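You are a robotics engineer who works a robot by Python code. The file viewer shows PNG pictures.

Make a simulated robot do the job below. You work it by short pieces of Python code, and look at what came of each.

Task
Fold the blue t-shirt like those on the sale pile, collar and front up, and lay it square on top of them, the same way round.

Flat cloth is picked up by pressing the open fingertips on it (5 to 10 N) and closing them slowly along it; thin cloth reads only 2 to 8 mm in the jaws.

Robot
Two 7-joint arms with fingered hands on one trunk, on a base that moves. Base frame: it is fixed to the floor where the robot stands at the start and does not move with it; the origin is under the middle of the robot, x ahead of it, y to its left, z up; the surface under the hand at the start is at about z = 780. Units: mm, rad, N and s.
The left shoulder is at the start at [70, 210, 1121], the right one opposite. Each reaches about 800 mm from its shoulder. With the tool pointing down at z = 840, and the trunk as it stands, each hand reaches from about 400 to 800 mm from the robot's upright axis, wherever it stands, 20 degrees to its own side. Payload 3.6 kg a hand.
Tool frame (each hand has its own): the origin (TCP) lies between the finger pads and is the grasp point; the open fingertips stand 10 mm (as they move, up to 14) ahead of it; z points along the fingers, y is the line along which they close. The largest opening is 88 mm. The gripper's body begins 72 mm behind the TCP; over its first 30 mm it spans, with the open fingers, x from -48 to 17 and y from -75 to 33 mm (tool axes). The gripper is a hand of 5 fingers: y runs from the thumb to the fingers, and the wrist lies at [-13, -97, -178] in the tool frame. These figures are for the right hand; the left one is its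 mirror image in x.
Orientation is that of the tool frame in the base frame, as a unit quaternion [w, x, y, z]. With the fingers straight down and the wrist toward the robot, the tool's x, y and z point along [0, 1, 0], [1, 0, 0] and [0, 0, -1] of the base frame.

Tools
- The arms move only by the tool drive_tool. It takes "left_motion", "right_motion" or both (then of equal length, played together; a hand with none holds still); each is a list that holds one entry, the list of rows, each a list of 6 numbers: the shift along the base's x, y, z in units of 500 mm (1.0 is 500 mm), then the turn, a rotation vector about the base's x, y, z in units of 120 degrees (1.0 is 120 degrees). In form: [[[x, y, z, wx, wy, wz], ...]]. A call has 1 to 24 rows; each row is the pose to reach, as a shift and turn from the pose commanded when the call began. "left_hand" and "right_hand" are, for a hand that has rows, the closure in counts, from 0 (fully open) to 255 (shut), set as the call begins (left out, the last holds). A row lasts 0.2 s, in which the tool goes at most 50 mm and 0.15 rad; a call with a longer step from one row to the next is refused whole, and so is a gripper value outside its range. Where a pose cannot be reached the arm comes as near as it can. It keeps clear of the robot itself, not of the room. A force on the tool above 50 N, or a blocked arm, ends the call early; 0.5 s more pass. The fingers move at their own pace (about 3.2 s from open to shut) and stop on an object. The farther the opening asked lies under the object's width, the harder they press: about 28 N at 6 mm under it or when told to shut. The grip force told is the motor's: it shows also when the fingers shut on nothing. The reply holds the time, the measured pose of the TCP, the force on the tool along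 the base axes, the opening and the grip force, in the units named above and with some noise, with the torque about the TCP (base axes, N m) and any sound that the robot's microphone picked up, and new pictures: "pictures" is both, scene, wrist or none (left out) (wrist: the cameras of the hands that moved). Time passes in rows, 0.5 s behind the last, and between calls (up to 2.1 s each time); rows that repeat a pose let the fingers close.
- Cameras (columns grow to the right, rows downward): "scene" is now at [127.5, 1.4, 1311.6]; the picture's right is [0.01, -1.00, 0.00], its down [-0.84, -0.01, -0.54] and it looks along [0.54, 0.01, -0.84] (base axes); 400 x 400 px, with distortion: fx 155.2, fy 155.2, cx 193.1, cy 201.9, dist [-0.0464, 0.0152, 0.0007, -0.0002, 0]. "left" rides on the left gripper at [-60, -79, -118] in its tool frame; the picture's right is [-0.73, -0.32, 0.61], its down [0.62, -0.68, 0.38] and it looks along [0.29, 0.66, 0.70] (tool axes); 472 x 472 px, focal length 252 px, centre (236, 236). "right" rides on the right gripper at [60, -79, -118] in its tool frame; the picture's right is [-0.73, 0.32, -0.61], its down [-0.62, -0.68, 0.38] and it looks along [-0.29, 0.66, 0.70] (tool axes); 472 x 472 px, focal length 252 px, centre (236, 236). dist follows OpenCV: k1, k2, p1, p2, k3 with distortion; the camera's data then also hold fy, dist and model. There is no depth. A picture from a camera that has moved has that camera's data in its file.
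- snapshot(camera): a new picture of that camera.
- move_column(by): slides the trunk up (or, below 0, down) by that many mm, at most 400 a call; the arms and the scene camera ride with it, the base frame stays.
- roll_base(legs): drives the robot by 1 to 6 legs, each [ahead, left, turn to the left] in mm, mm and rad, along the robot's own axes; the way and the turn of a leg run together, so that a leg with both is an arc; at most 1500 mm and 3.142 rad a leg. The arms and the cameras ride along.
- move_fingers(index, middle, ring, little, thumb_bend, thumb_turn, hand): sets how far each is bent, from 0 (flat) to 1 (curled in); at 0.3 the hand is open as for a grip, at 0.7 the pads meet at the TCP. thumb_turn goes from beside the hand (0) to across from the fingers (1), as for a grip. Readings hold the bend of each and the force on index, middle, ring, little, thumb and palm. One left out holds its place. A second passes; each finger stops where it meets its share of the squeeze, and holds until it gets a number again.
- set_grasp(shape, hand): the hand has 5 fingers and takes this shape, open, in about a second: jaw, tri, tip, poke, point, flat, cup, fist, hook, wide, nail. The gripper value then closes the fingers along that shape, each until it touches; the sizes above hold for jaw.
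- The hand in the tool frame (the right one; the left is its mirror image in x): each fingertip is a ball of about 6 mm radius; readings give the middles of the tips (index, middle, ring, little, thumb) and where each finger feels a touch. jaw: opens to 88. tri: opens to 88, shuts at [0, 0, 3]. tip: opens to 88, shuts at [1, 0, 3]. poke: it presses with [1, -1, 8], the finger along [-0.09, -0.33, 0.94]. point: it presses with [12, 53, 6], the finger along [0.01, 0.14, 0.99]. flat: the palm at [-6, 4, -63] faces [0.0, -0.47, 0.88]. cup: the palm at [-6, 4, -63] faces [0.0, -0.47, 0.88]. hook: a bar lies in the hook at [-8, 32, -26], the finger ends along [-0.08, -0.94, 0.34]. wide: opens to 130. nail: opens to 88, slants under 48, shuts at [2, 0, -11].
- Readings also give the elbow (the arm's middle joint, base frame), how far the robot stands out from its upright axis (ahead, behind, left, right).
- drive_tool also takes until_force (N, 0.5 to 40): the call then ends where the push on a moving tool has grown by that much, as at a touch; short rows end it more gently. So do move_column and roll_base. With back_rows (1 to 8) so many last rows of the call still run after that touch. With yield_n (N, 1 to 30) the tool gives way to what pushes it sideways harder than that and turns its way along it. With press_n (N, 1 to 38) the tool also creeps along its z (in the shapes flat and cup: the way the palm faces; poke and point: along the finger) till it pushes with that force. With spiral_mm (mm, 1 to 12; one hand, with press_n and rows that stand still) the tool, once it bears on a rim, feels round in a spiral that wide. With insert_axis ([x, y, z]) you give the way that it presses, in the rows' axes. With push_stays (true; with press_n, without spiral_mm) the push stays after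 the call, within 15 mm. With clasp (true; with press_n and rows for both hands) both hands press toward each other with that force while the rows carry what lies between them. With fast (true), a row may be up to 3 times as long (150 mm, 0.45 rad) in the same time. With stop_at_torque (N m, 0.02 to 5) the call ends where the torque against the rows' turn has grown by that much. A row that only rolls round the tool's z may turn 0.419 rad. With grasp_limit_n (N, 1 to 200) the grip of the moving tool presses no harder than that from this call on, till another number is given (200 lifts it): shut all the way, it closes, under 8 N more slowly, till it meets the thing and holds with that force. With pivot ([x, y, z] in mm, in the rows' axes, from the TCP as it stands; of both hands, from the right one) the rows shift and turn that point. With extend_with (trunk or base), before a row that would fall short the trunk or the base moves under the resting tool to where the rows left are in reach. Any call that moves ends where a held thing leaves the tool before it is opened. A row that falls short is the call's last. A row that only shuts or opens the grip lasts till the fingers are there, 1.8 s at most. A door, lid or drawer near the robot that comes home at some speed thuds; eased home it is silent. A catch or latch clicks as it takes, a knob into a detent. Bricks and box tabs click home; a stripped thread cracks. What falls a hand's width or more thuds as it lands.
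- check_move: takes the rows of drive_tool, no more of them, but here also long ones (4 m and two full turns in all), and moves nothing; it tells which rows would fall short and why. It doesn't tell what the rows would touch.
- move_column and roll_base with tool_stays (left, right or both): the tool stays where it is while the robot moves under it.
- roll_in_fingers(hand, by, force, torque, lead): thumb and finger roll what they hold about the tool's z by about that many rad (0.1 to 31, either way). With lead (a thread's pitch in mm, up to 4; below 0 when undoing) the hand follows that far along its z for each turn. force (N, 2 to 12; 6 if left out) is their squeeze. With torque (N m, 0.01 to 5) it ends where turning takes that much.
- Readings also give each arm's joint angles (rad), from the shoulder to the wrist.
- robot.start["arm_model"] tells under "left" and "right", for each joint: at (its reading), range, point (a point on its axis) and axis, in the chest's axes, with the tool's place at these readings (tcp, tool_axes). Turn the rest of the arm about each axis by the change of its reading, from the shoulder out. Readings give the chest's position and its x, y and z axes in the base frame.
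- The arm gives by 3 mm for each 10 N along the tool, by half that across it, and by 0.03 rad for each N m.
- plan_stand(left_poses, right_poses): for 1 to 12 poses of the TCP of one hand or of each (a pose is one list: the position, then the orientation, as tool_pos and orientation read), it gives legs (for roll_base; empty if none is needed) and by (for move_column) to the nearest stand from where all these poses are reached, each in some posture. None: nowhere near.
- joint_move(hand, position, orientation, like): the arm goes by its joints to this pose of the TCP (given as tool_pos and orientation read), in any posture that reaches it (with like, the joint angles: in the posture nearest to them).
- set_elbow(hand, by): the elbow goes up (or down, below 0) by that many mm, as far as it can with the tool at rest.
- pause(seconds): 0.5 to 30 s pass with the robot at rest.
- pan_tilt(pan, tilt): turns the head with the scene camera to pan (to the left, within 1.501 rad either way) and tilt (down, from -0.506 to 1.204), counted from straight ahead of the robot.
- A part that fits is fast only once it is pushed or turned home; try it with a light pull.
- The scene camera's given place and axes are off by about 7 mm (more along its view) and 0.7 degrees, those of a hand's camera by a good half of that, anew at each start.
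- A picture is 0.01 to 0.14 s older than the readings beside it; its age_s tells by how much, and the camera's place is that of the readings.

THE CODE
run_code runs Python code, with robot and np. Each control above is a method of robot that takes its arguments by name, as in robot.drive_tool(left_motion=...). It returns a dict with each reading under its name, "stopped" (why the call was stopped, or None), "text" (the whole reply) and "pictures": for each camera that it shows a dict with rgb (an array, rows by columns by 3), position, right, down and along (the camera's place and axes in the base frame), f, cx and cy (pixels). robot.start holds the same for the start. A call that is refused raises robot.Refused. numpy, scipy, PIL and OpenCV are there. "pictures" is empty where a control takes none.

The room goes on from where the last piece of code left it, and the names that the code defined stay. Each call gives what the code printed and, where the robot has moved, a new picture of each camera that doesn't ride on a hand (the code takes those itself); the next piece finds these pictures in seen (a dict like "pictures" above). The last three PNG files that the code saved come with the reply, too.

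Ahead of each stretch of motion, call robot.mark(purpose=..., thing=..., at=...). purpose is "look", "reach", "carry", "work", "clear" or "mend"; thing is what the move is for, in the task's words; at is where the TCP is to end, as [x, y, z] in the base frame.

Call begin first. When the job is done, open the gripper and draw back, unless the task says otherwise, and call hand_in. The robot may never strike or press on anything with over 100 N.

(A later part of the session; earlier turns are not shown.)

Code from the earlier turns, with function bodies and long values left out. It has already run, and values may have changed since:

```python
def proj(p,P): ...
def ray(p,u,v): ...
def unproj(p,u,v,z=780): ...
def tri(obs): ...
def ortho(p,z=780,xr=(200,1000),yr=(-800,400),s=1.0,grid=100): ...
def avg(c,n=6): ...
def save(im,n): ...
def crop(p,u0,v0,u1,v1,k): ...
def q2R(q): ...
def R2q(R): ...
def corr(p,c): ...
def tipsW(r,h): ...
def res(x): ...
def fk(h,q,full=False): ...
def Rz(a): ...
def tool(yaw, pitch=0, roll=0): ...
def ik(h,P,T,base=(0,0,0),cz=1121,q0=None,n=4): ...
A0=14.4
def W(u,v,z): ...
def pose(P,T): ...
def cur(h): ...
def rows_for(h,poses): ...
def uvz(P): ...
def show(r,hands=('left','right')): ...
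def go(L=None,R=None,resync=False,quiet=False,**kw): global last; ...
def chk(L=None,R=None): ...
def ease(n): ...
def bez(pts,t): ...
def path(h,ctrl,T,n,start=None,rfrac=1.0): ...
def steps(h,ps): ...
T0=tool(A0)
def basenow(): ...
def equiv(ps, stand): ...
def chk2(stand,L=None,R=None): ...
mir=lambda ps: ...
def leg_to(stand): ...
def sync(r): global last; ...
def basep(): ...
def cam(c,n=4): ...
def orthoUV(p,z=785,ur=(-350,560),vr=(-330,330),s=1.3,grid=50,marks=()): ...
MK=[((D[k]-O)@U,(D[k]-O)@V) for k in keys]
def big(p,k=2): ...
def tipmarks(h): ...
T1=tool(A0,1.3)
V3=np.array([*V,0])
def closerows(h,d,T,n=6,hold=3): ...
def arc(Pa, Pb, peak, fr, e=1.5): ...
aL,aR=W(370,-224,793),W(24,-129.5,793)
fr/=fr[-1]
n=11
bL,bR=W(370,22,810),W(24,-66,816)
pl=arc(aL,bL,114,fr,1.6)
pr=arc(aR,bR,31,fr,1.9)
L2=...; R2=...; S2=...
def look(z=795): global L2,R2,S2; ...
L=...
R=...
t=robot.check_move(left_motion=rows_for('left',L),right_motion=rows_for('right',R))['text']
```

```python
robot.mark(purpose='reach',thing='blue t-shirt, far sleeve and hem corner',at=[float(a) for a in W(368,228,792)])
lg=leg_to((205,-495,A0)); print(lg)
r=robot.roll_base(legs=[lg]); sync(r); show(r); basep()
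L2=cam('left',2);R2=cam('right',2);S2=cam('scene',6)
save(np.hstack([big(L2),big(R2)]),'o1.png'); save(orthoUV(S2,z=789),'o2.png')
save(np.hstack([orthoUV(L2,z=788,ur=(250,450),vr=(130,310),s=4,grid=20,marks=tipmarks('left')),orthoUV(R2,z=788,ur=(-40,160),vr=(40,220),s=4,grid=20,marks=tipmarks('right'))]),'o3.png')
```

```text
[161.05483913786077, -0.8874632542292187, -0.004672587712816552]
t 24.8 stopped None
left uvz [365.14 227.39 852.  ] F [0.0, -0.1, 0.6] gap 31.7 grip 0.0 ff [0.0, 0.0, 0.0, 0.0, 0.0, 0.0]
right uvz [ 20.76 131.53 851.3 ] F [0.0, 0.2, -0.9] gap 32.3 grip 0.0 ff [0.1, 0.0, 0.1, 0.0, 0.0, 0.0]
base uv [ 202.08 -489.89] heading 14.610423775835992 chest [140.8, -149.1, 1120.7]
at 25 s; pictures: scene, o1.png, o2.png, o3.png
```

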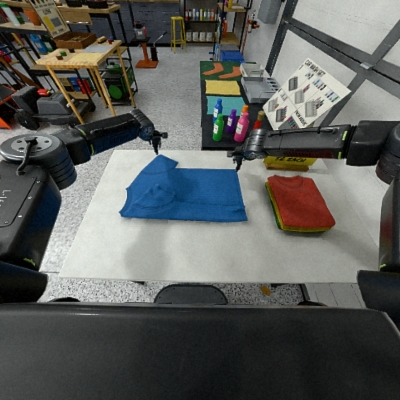

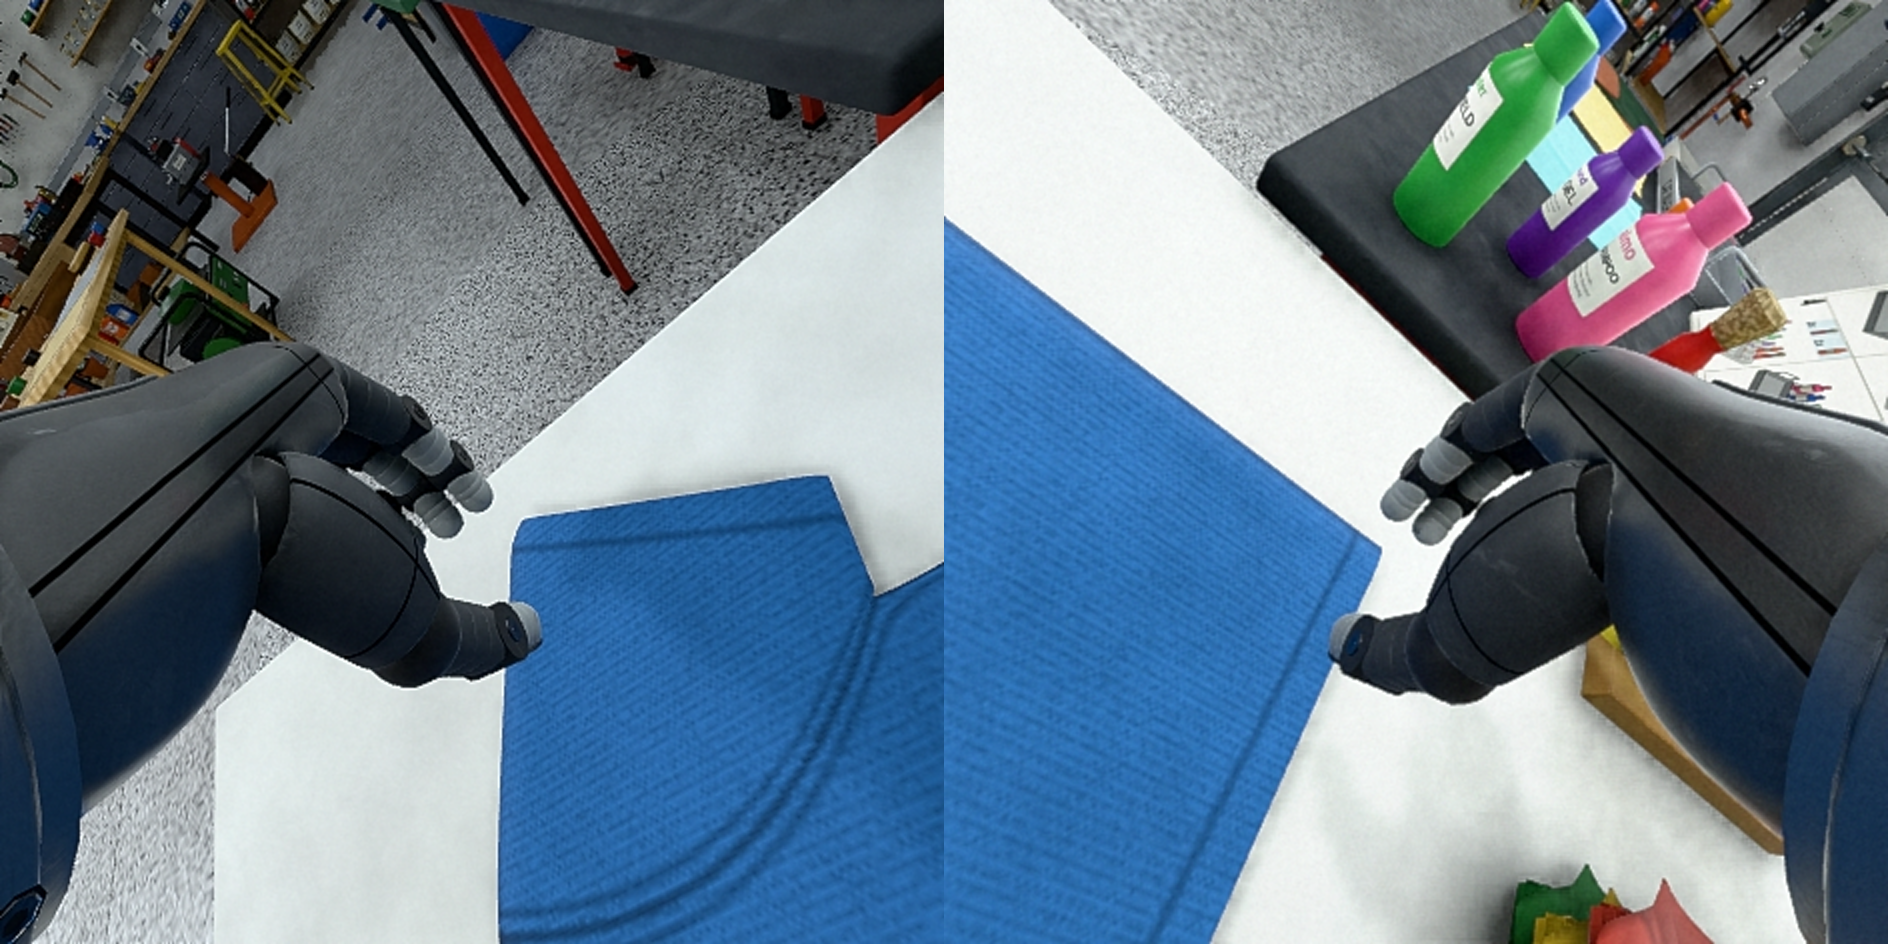

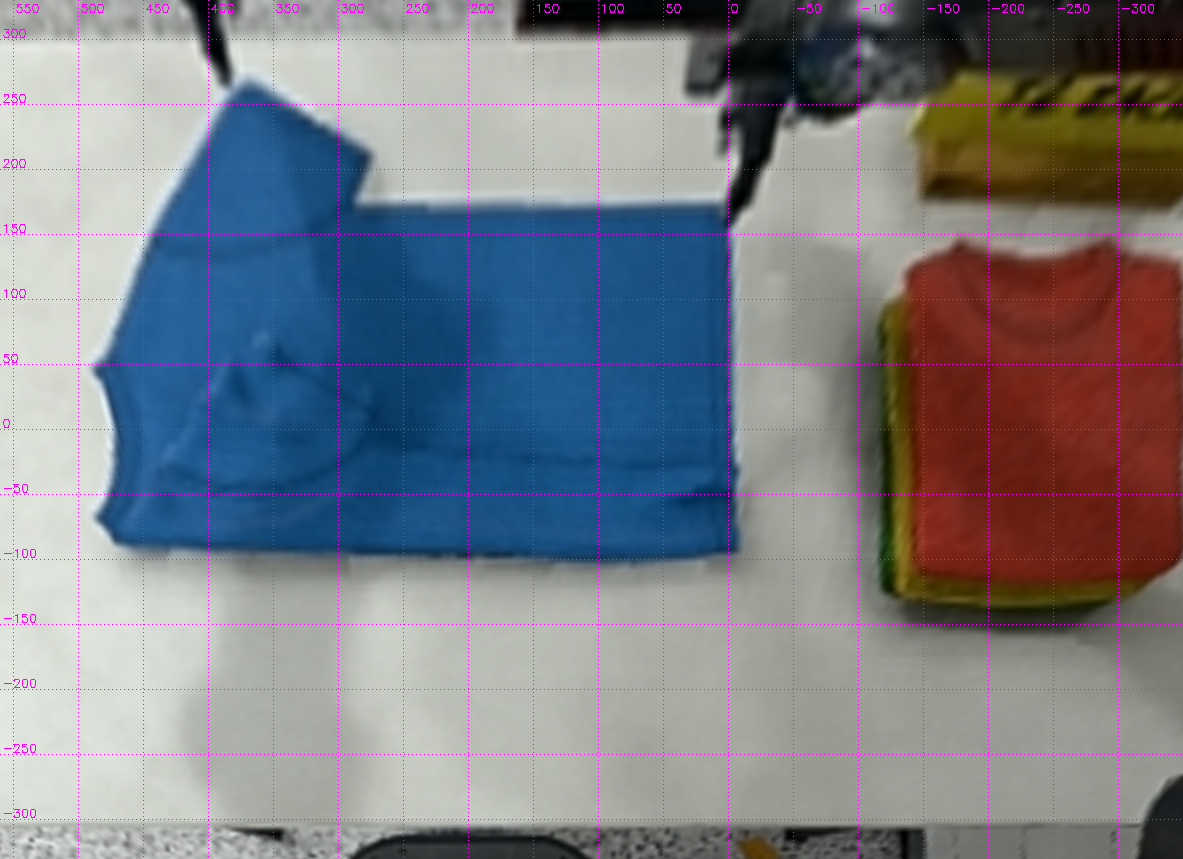

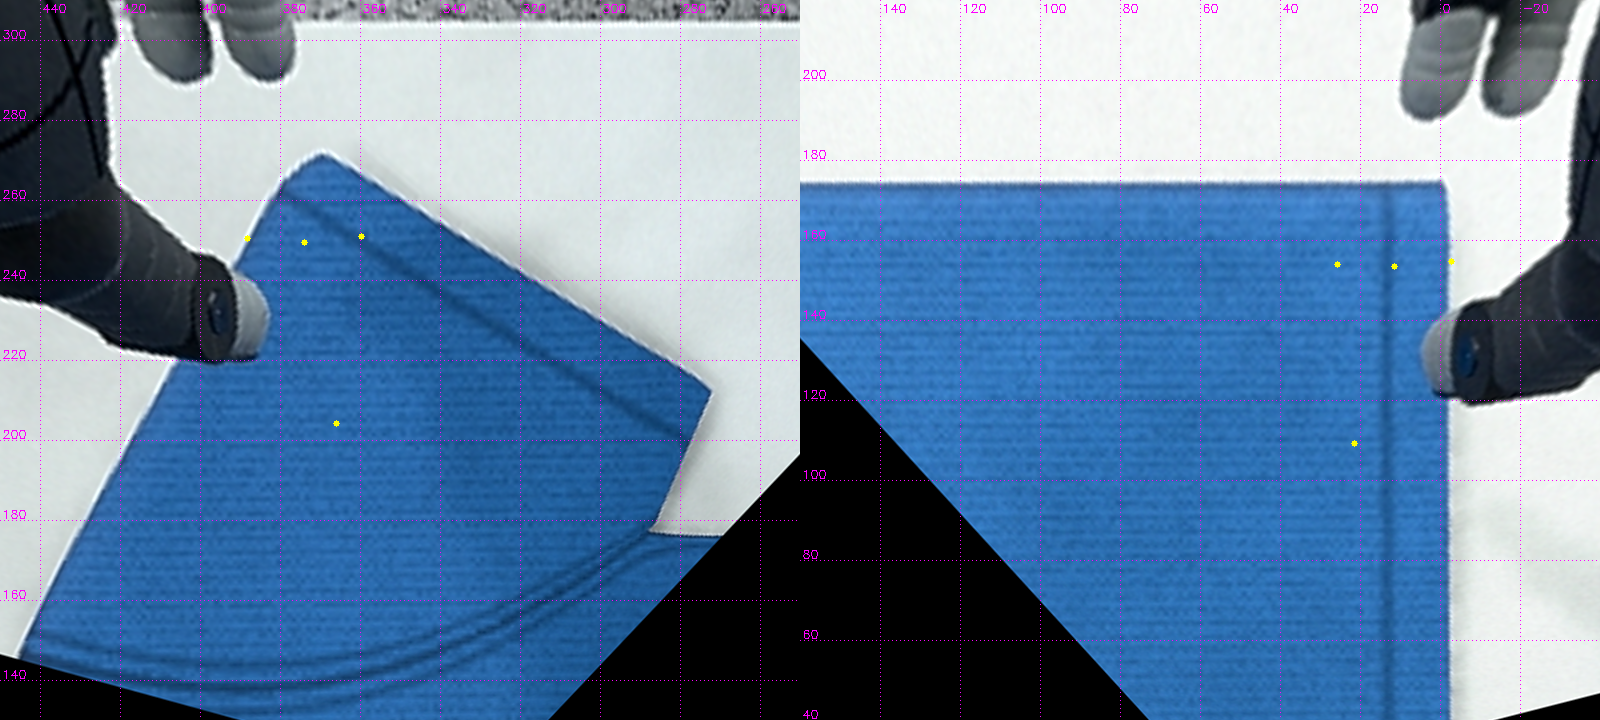

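```python
aL,aR=W(369,222,793),W(24,128.5,793)
bL,bR=W(369,-36,812),W(24,48,816)
pl=arc(aL,bL,116,fr,1.6); pr=arc(aR,bR,33,fr,1.9)
e=np.clip((fr-0.2)/0.65,0,1)
Lf=[(p,tool(A0,1.3+(25-1.3)*k)) for p,k in zip(pl,e)]; Rf_=[(p,tool(A0,1.3+(35-1.3)*k)) for p,k in zip(pr,e)]
Ls=[(W(367,-56,812),tool(A0,10)),(W(362,-100,808),tool(A0,0)),(W(362,-120,812),tool(A0,-5))]; Rs=[(W(24,26,815),tool(A0,22)),(W(24,-6,811),tool(A0,5)),(W(24,-20,812),T0)]
chk([(W(369,238,792),T1)]+Lf+Ls,[(W(24,144.5,792),T1)]+Rf_+Rs)
PL,PR=W(369,238,794),W(24,144.5,794)
L=path('left',[PL+[0,0,25],PL],T1,5); R=path('right',[PR+[0,0,25],PR],T1,5)
r=go(L,R)
r=go([(PL-[0,0,3],T1)]*4,[(PR-[0,0,3],T1)]*4,press_n=7)
print(r['left_mean force'],r['right_mean force'])
```

```text
every row is in reach
left fingertips at the last pose, as now bent (base frame): [[478.0, 98.0, 807.0], [473.0, 112.0, 807.0], [471.0, 126.0, 810.0], [470.0, 139.0, 820.0], [432.0, 92.0, 811.0]]
right fingertips at the last pose, as now bent (base frame): [[656.0, -195.0, 809.0], [660.0, -208.0, 810.0], [664.0, -221.0, 813.0], [669.0, -234.0, 823.0], [614.0, -211.0, 810.0]]
t 26.4 stopped None
left uvz [368.88 237.33 794.1 ] F [-0.4, 0.0, 0.7] gap 31.7 grip 0.1 ff [0.0, 0.0, 0.0, 0.1, 0.1, 0.1]
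right uvz [ 24.17 143.56 794.9 ] F [0.3, 1.2, 0.9] gap 32.3 grip 0.1 ff [0.1, 0.0, 0.0, 0.0, 0.1, 0.0]
t 27.5 stopped None
left uvz [368.49 236.82 791.5 ] F [0.5, -0.6, 5.7] gap 32.3 grip 0.0 ff [0.1, 0.0, 0.1, 0.0, 0.0, 0.1]
right uvz [ 24.61 143.06 791.7 ] F [0.1, 0.0, 8.9] gap 33.0 grip 0.0 ff [0.0, 0.0, 0.0, 0.0, 0.1, 0.0]
[0.33, -0.76, 4.91] [0.25, 0.35, 7.18]
at 28 s; pictures: scene
```

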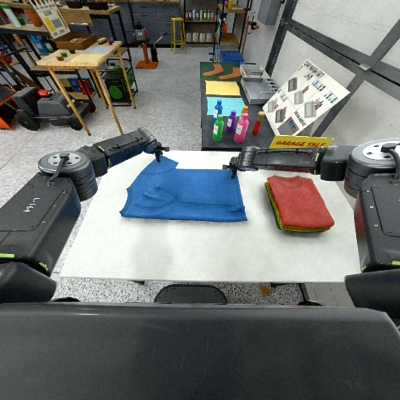

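```python
robot.mark(purpose='work',thing='blue t-shirt: fold the far side over the back',at=[float(a) for a in bL])
r=go(closerows('left',-V3*15,T1,n=4,hold=4),closerows('right',-V3*15,T1,n=4,hold=4),left_hand=255,right_hand=255,press_n=7)
La,Ra=cam('left',1),cam('right',1)
r=go(Lf[:7],Rf_[:7])
look(789)
save(np.hstack([big(La),big(Ra)]),'o3.png')
```

```text
t 29.6 stopped None
left uvz [369.2  221.62 791.7 ] F [-1.3, 0.5, 5.5] gap 0.0 grip 28.1 ff [0.0, 0.1, 0.1, 0.1, 0.0, 0.0]
right uvz [ 24.66 128.41 792.2 ] F [-0.2, 0.5, 7.1] gap 0.0 grip 28.2 ff [0.0, 0.1, 0.1, 0.0, 0.0, 0.0]
t 31.8 stopped None
left uvz [369.14 132.7  902.1 ] F [0.5, -0.5, 0.7] gap 0.0 grip 28.6 ff [0.1, 0.1, 0.0, 0.0, 0.0, 0.1]
right uvz [ 24.51 103.28 829.1 ] F [0.3, 0.7, -0.4] gap 0.0 grip 28.0 ff [0.1, 0.1, 0.0, 0.0, 0.0, 0.1]
at 32 s; pictures: scene, o1.png, o2.png, o3.png
```

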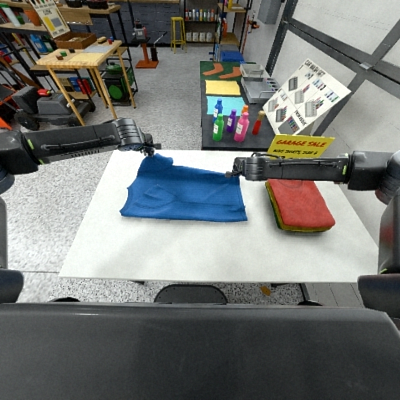

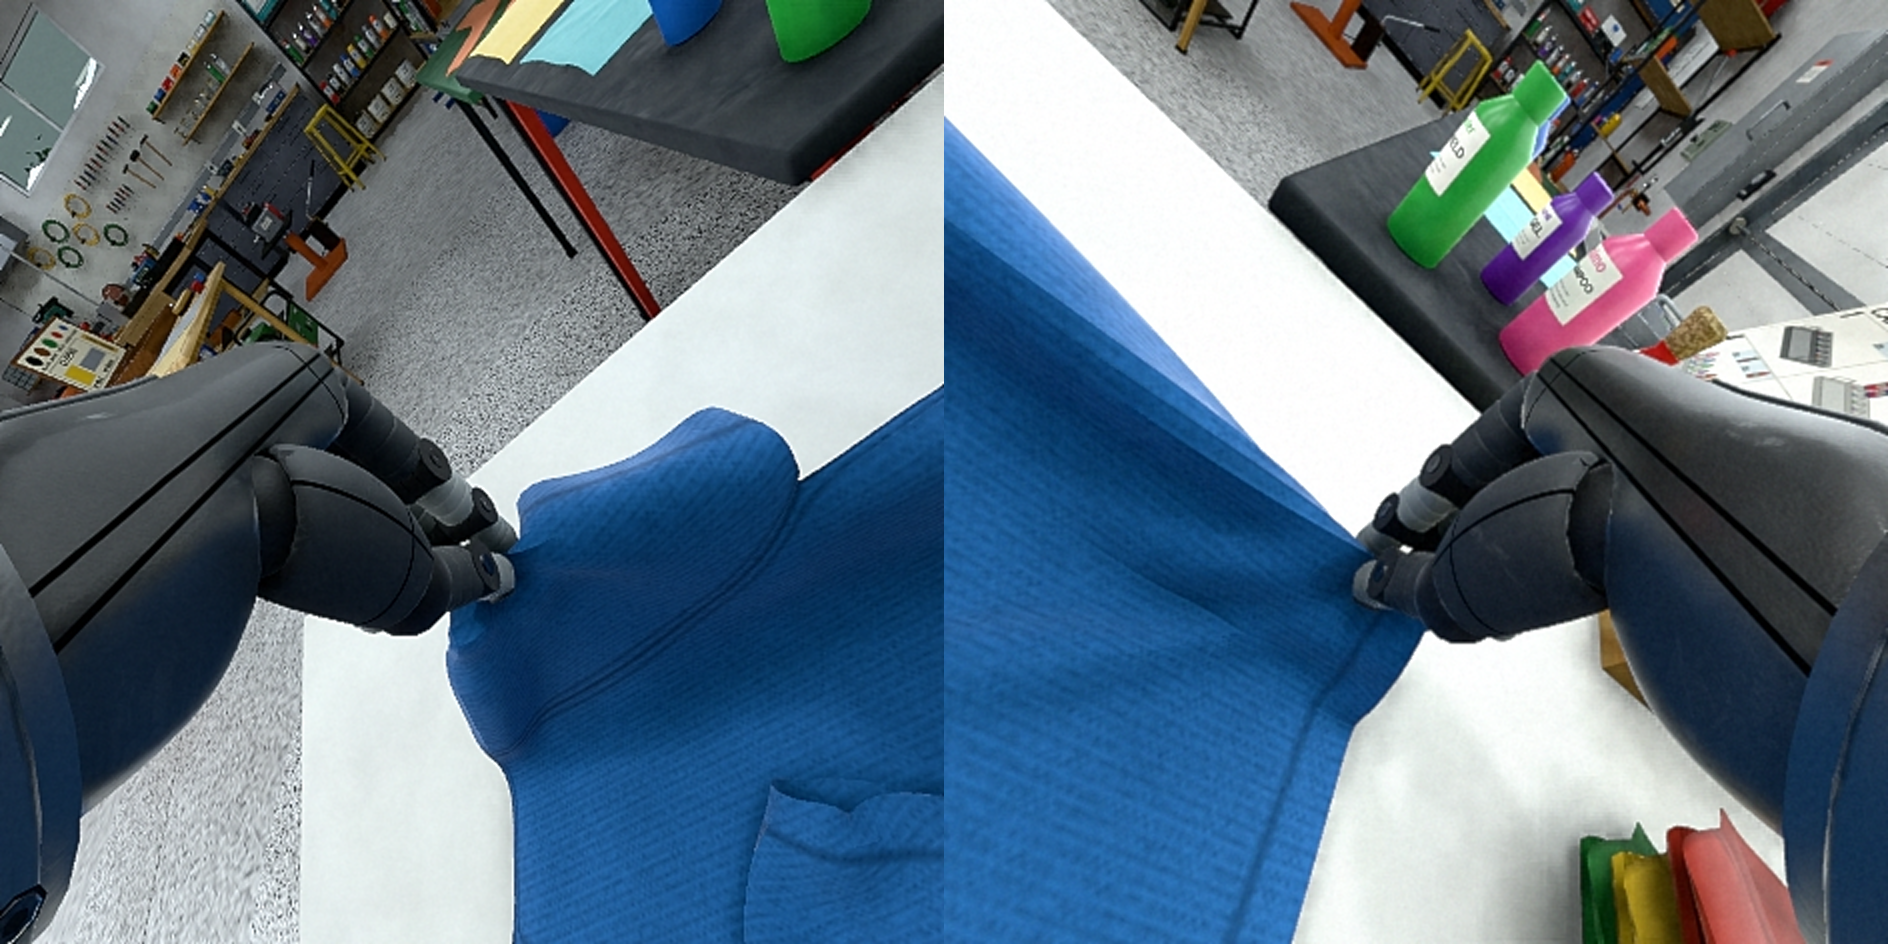

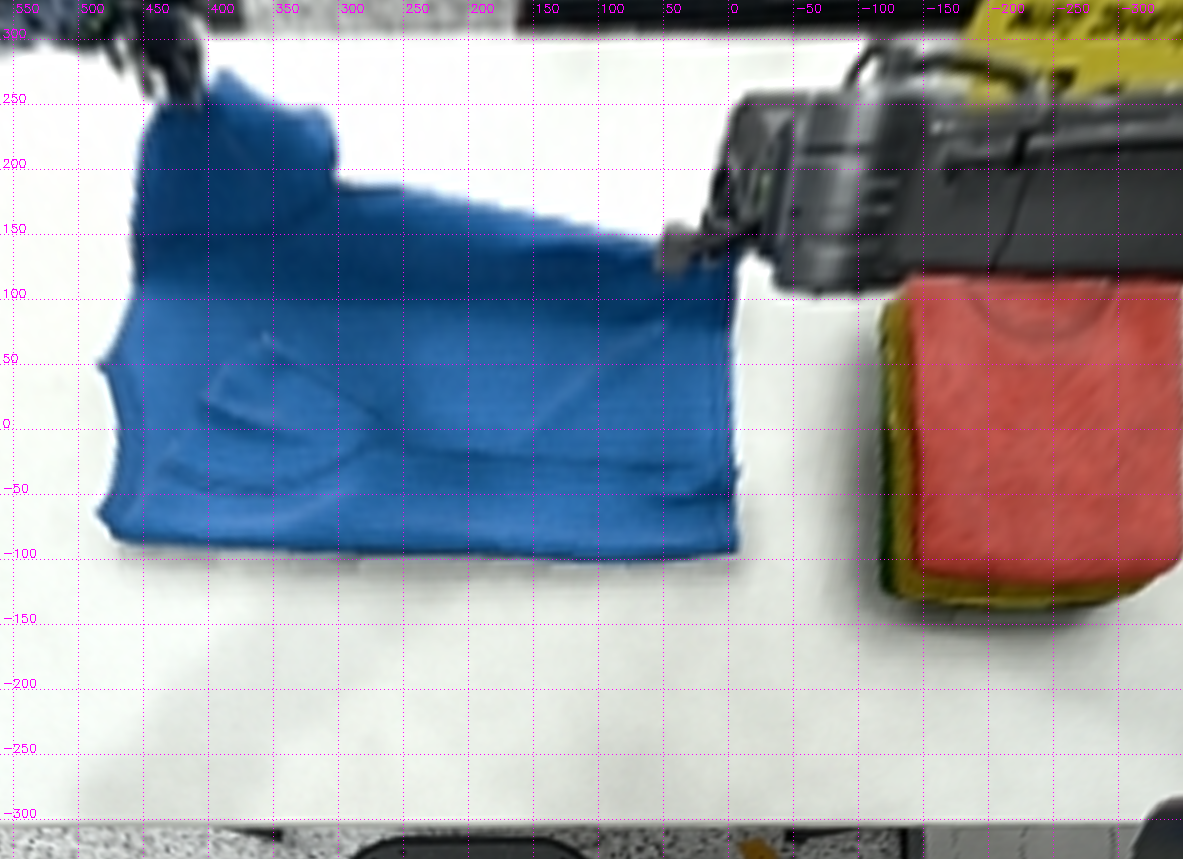

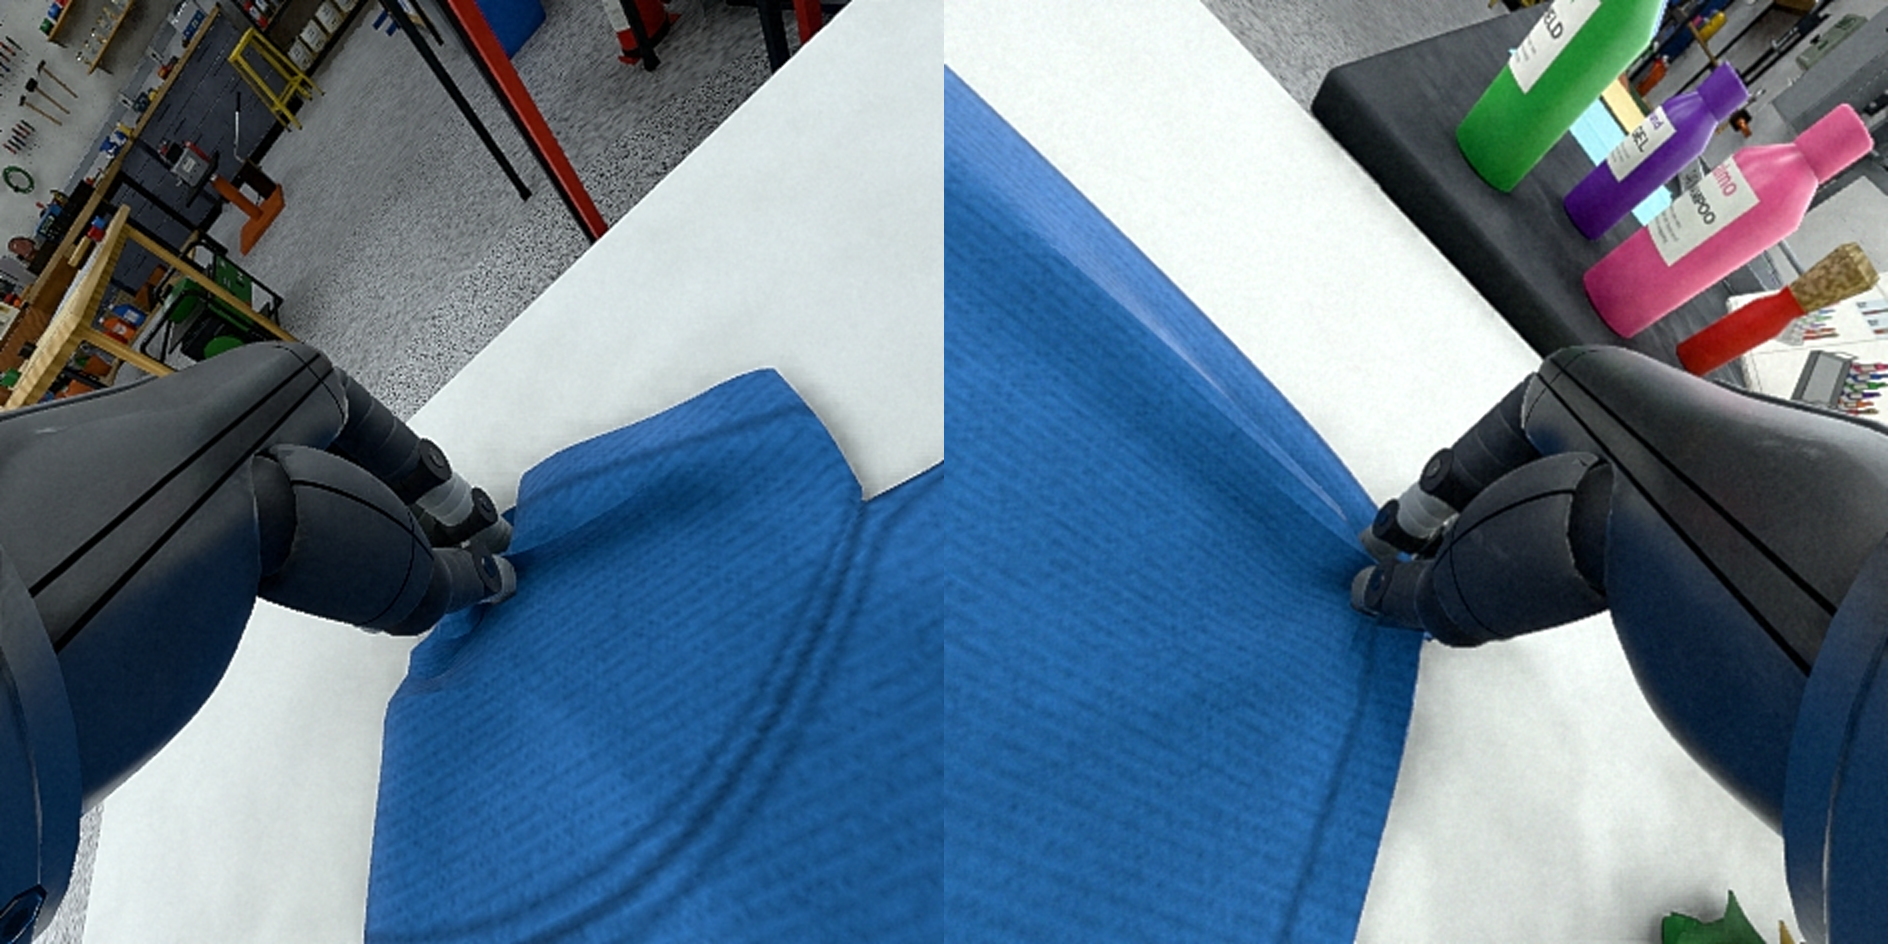

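```python
bL,bR=W(369,-34,818),W(24,46,816)
pl=arc(aL,bL,113,fr,1.6); pr=arc(aR,bR,33,fr,1.9)
Lf=[(p,tool(A0,1.3+(28-1.3)*k)) for p,k in zip(pl,e)]; Rf_=[(p,tool(A0,1.3+(35-1.3)*k)) for p,k in zip(pr,e)]
t=robot.check_move(left_motion=rows_for('left',Lf[7:]),right_motion=rows_for('right',Rf_[7:]))['text']; print(t.split('\n')[0][:300])
if 'every row' in t:
    r=go(Lf[7:],Rf_[7:]); look(795)
```

```text
every row is in reach
t 35.2 stopped None
left uvz [369.28 -34.94 816.7 ] F [0.0, -0.1, 0.3] gap 0.0 grip 28.3 ff [0.0, 0.1, 0.0, 0.0, 0.0, 0.0]
right uvz [ 24.51  45.05 814.7 ] F [0.1, 0.9, 0.0] gap 0.0 grip 27.9 ff [0.1, 0.0, 0.0, 0.0, 0.1, 0.1]
at 35 s; pictures: scene, o1.png, o2.png
```

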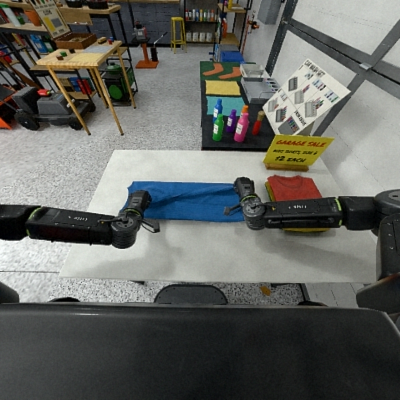

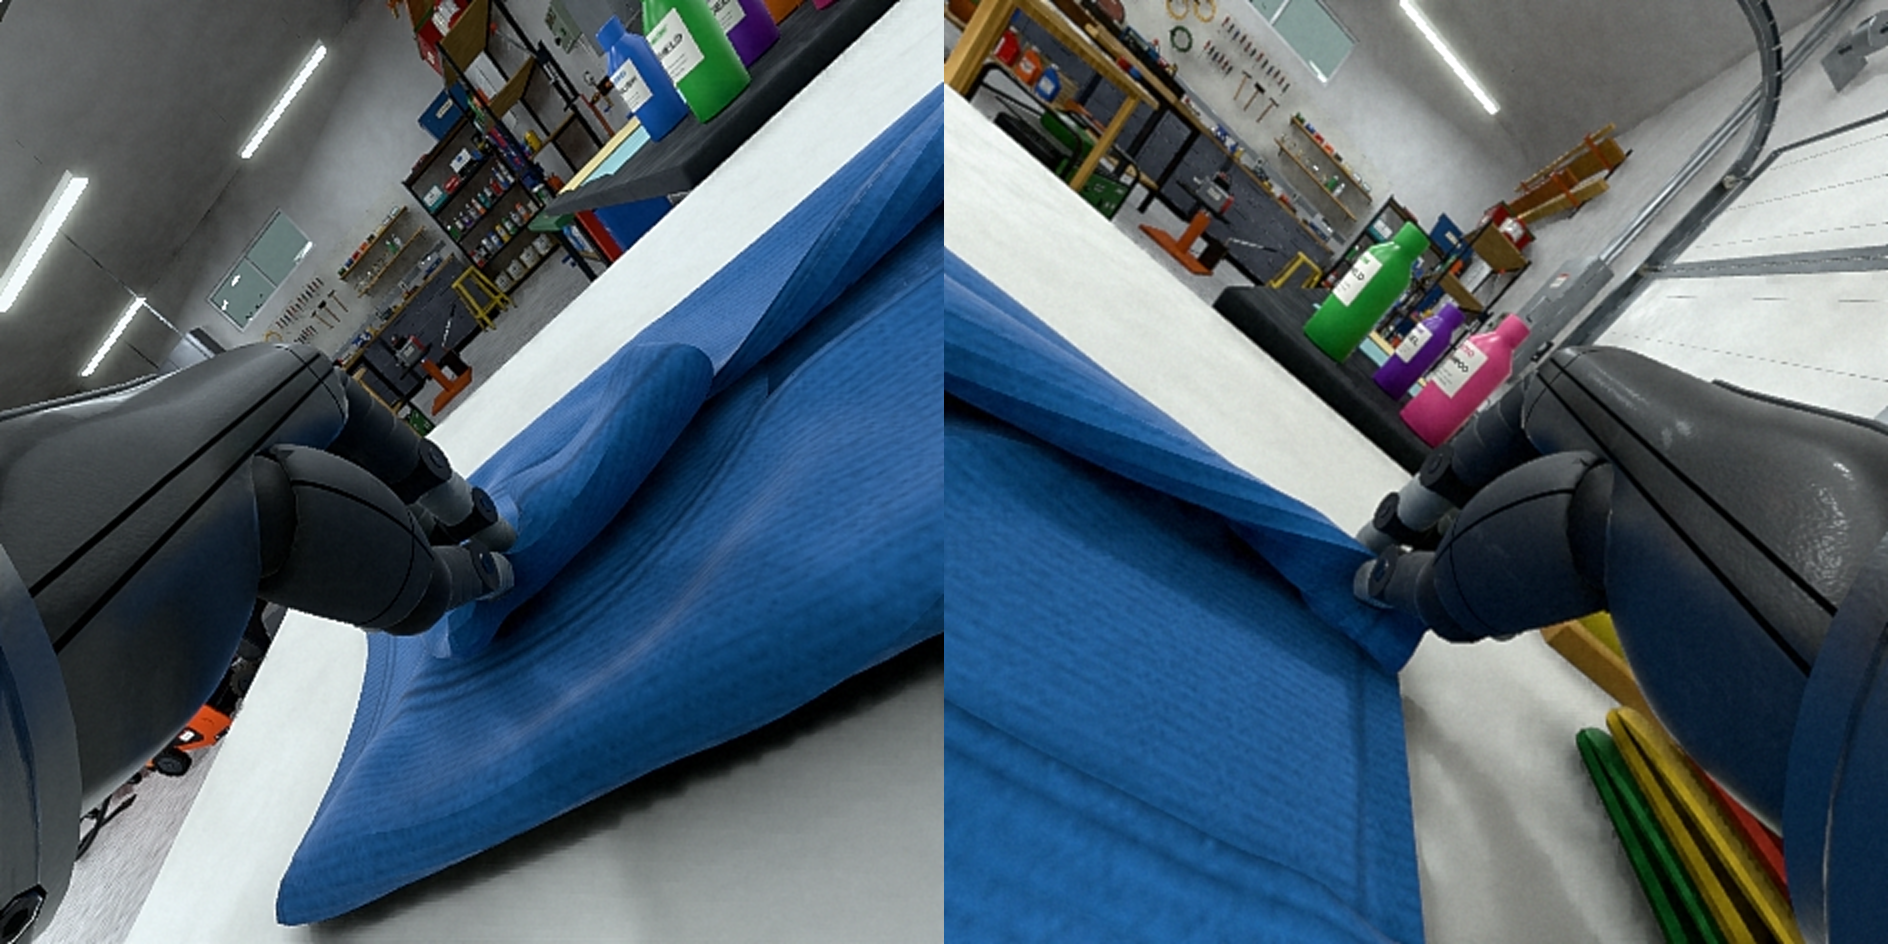

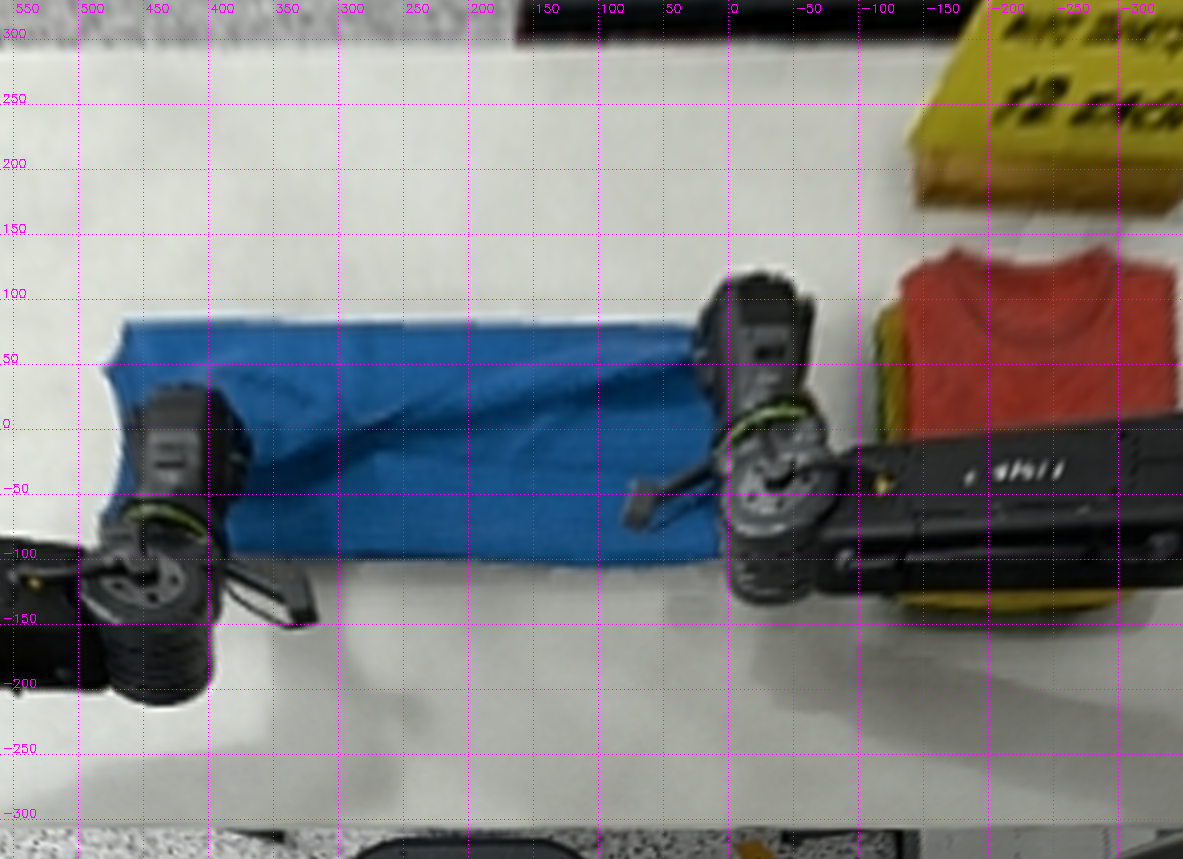

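```python
robot.mark(purpose='clear',thing='blue t-shirt: let go of the far flap',at=[float(a) for a in W(366,-110,822)])
L=[(W(369,-34,819),tool(A0,25)),(W(369,-34,820),tool(A0,21)),(W(369,-36,821),tool(A0,17)),(W(369,-40,821),tool(A0,13)),(W(368,-47,821),tool(A0,9)),(W(367,-56,821),tool(A0,6))]
R=[(W(24,46,816),tool(A0,33)),(W(24,46,817),tool(A0,29)),(W(24,44,817),tool(A0,25)),(W(24,40,817),tool(A0,21)),(W(24,34,816),tool(A0,17)),(W(24,26,815),tool(A0,13))]
r=go(L,R,left_hand=160,right_hand=160); look(795)
```

```text
t 37.1 stopped None
left uvz [367.26 -56.83 819.9 ] F [0.0, 0.0, 0.8] gap 33.0 grip 0.0 ff [0.0, 0.1, 0.0, 0.0, 0.0, 0.0]
right uvz [ 23.77  24.62 813.9 ] F [0.4, 0.7, -0.3] gap 33.3 grip 0.1 ff [0.1, 0.0, 0.0, 0.0, 0.0, 0.1]
at 37 s; pictures: scene, o1.png, o2.png
```

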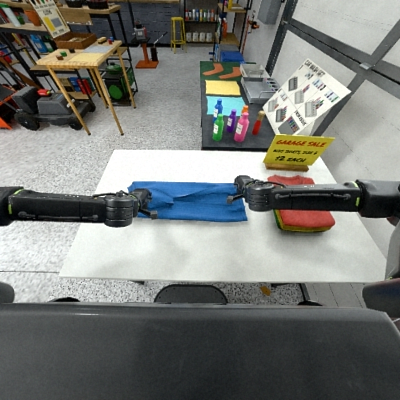

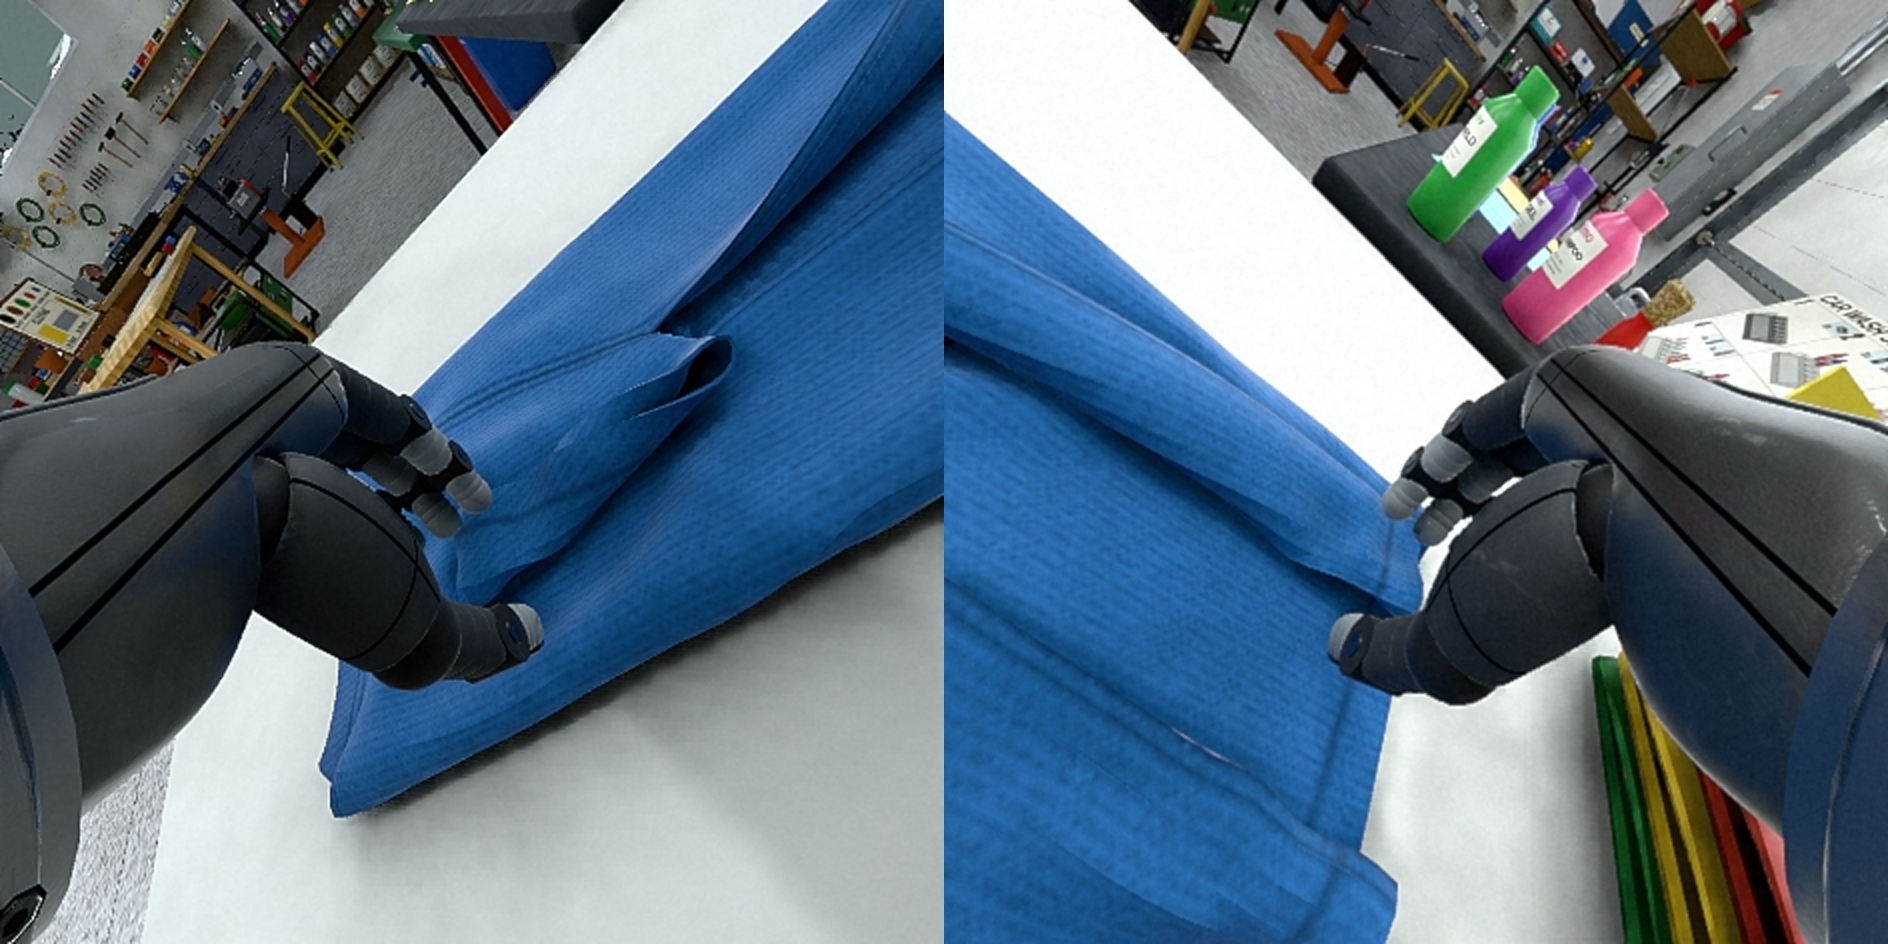

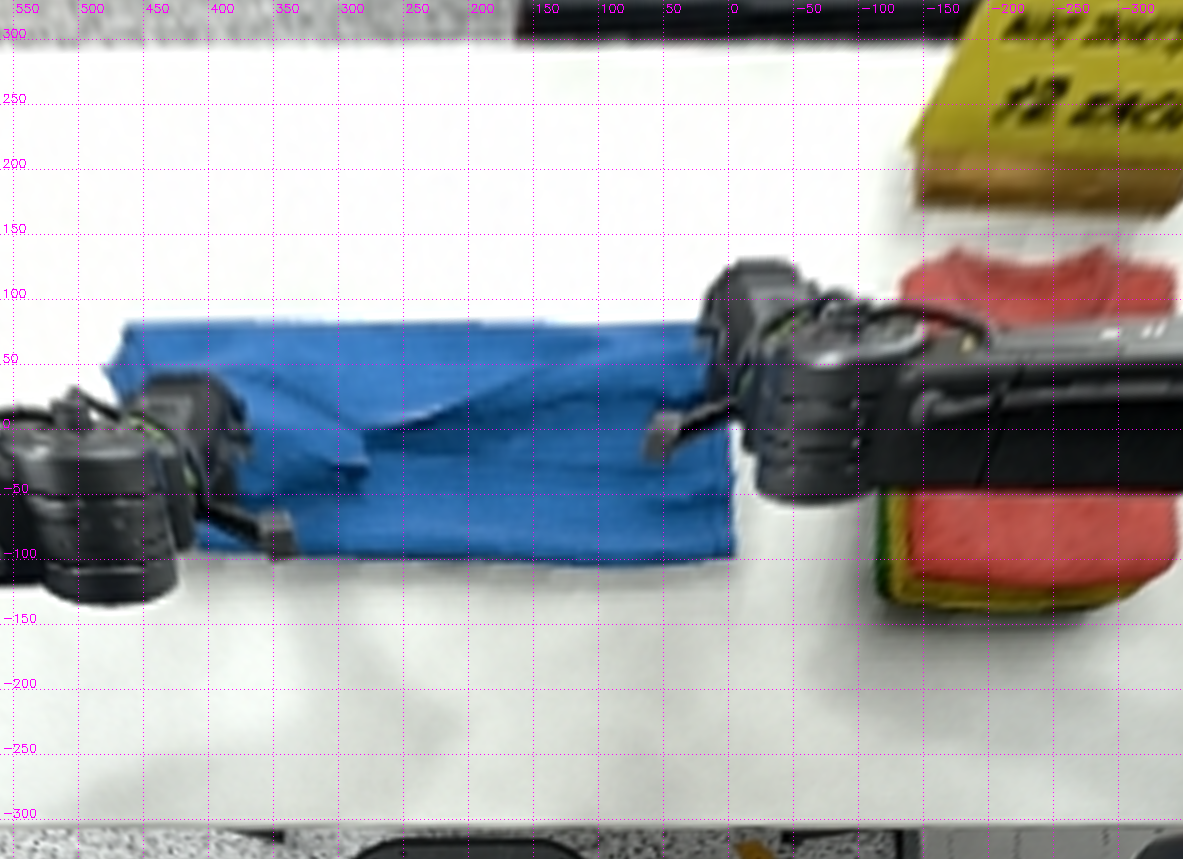

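```python
L=[(W(366,-68,820),tool(A0,3)),(W(365,-82,819),tool(A0,0)),(W(364,-96,819),tool(A0,-3)),(W(364,-108,820),tool(A0,-5)),(W(366,-114,828),tool(A0,-5)),(W(374,-108,850),tool(A0-6,-3)),(W(390,-88,875),tool(A0-14,0)),(W(408,-62,892),tool(A0-22,0))]
R=[(W(24,14,813),tool(A0,9)),(W(24,0,811),tool(A0,5)),(W(24,-14,811),tool(A0,2)),(W(24,-26,813),tool(A0,0)),(W(25,-34,822),T0),(W(30,-44,845),T0),(W(42,-54,872),T0),(W(60,-62,892),T0)]
t=robot.check_move(left_motion=rows_for('left',L),right_motion=rows_for('right',R))['text']; print(t.split('\n')[0][:300],steps('left',L),steps('right',R))
if 'every row' in t:
    r=go(L,R); look(795)
```

```text
every row is in reach (np.float64(35.90264614203251), np.float64(0.14910605617520278)) (np.float64(31.192947920964436), np.float64(0.06981317007977322))
t 39.4 stopped None
left uvz [408.29 -62.6  890.6 ] F [-0.8, -1.1, 0.1] gap 33.0 grip 0.1 ff [0.1, 0.0, 0.1, 0.0, 0.0, 0.0]
right uvz [ 60.59 -63.18 891.  ] F [0.8, 0.5, -0.3] gap 33.3 grip 0.0 ff [0.1, 0.0, 0.0, 0.0, 0.1, 0.1]
at 39 s; pictures: scene, o1.png, o2.png
```

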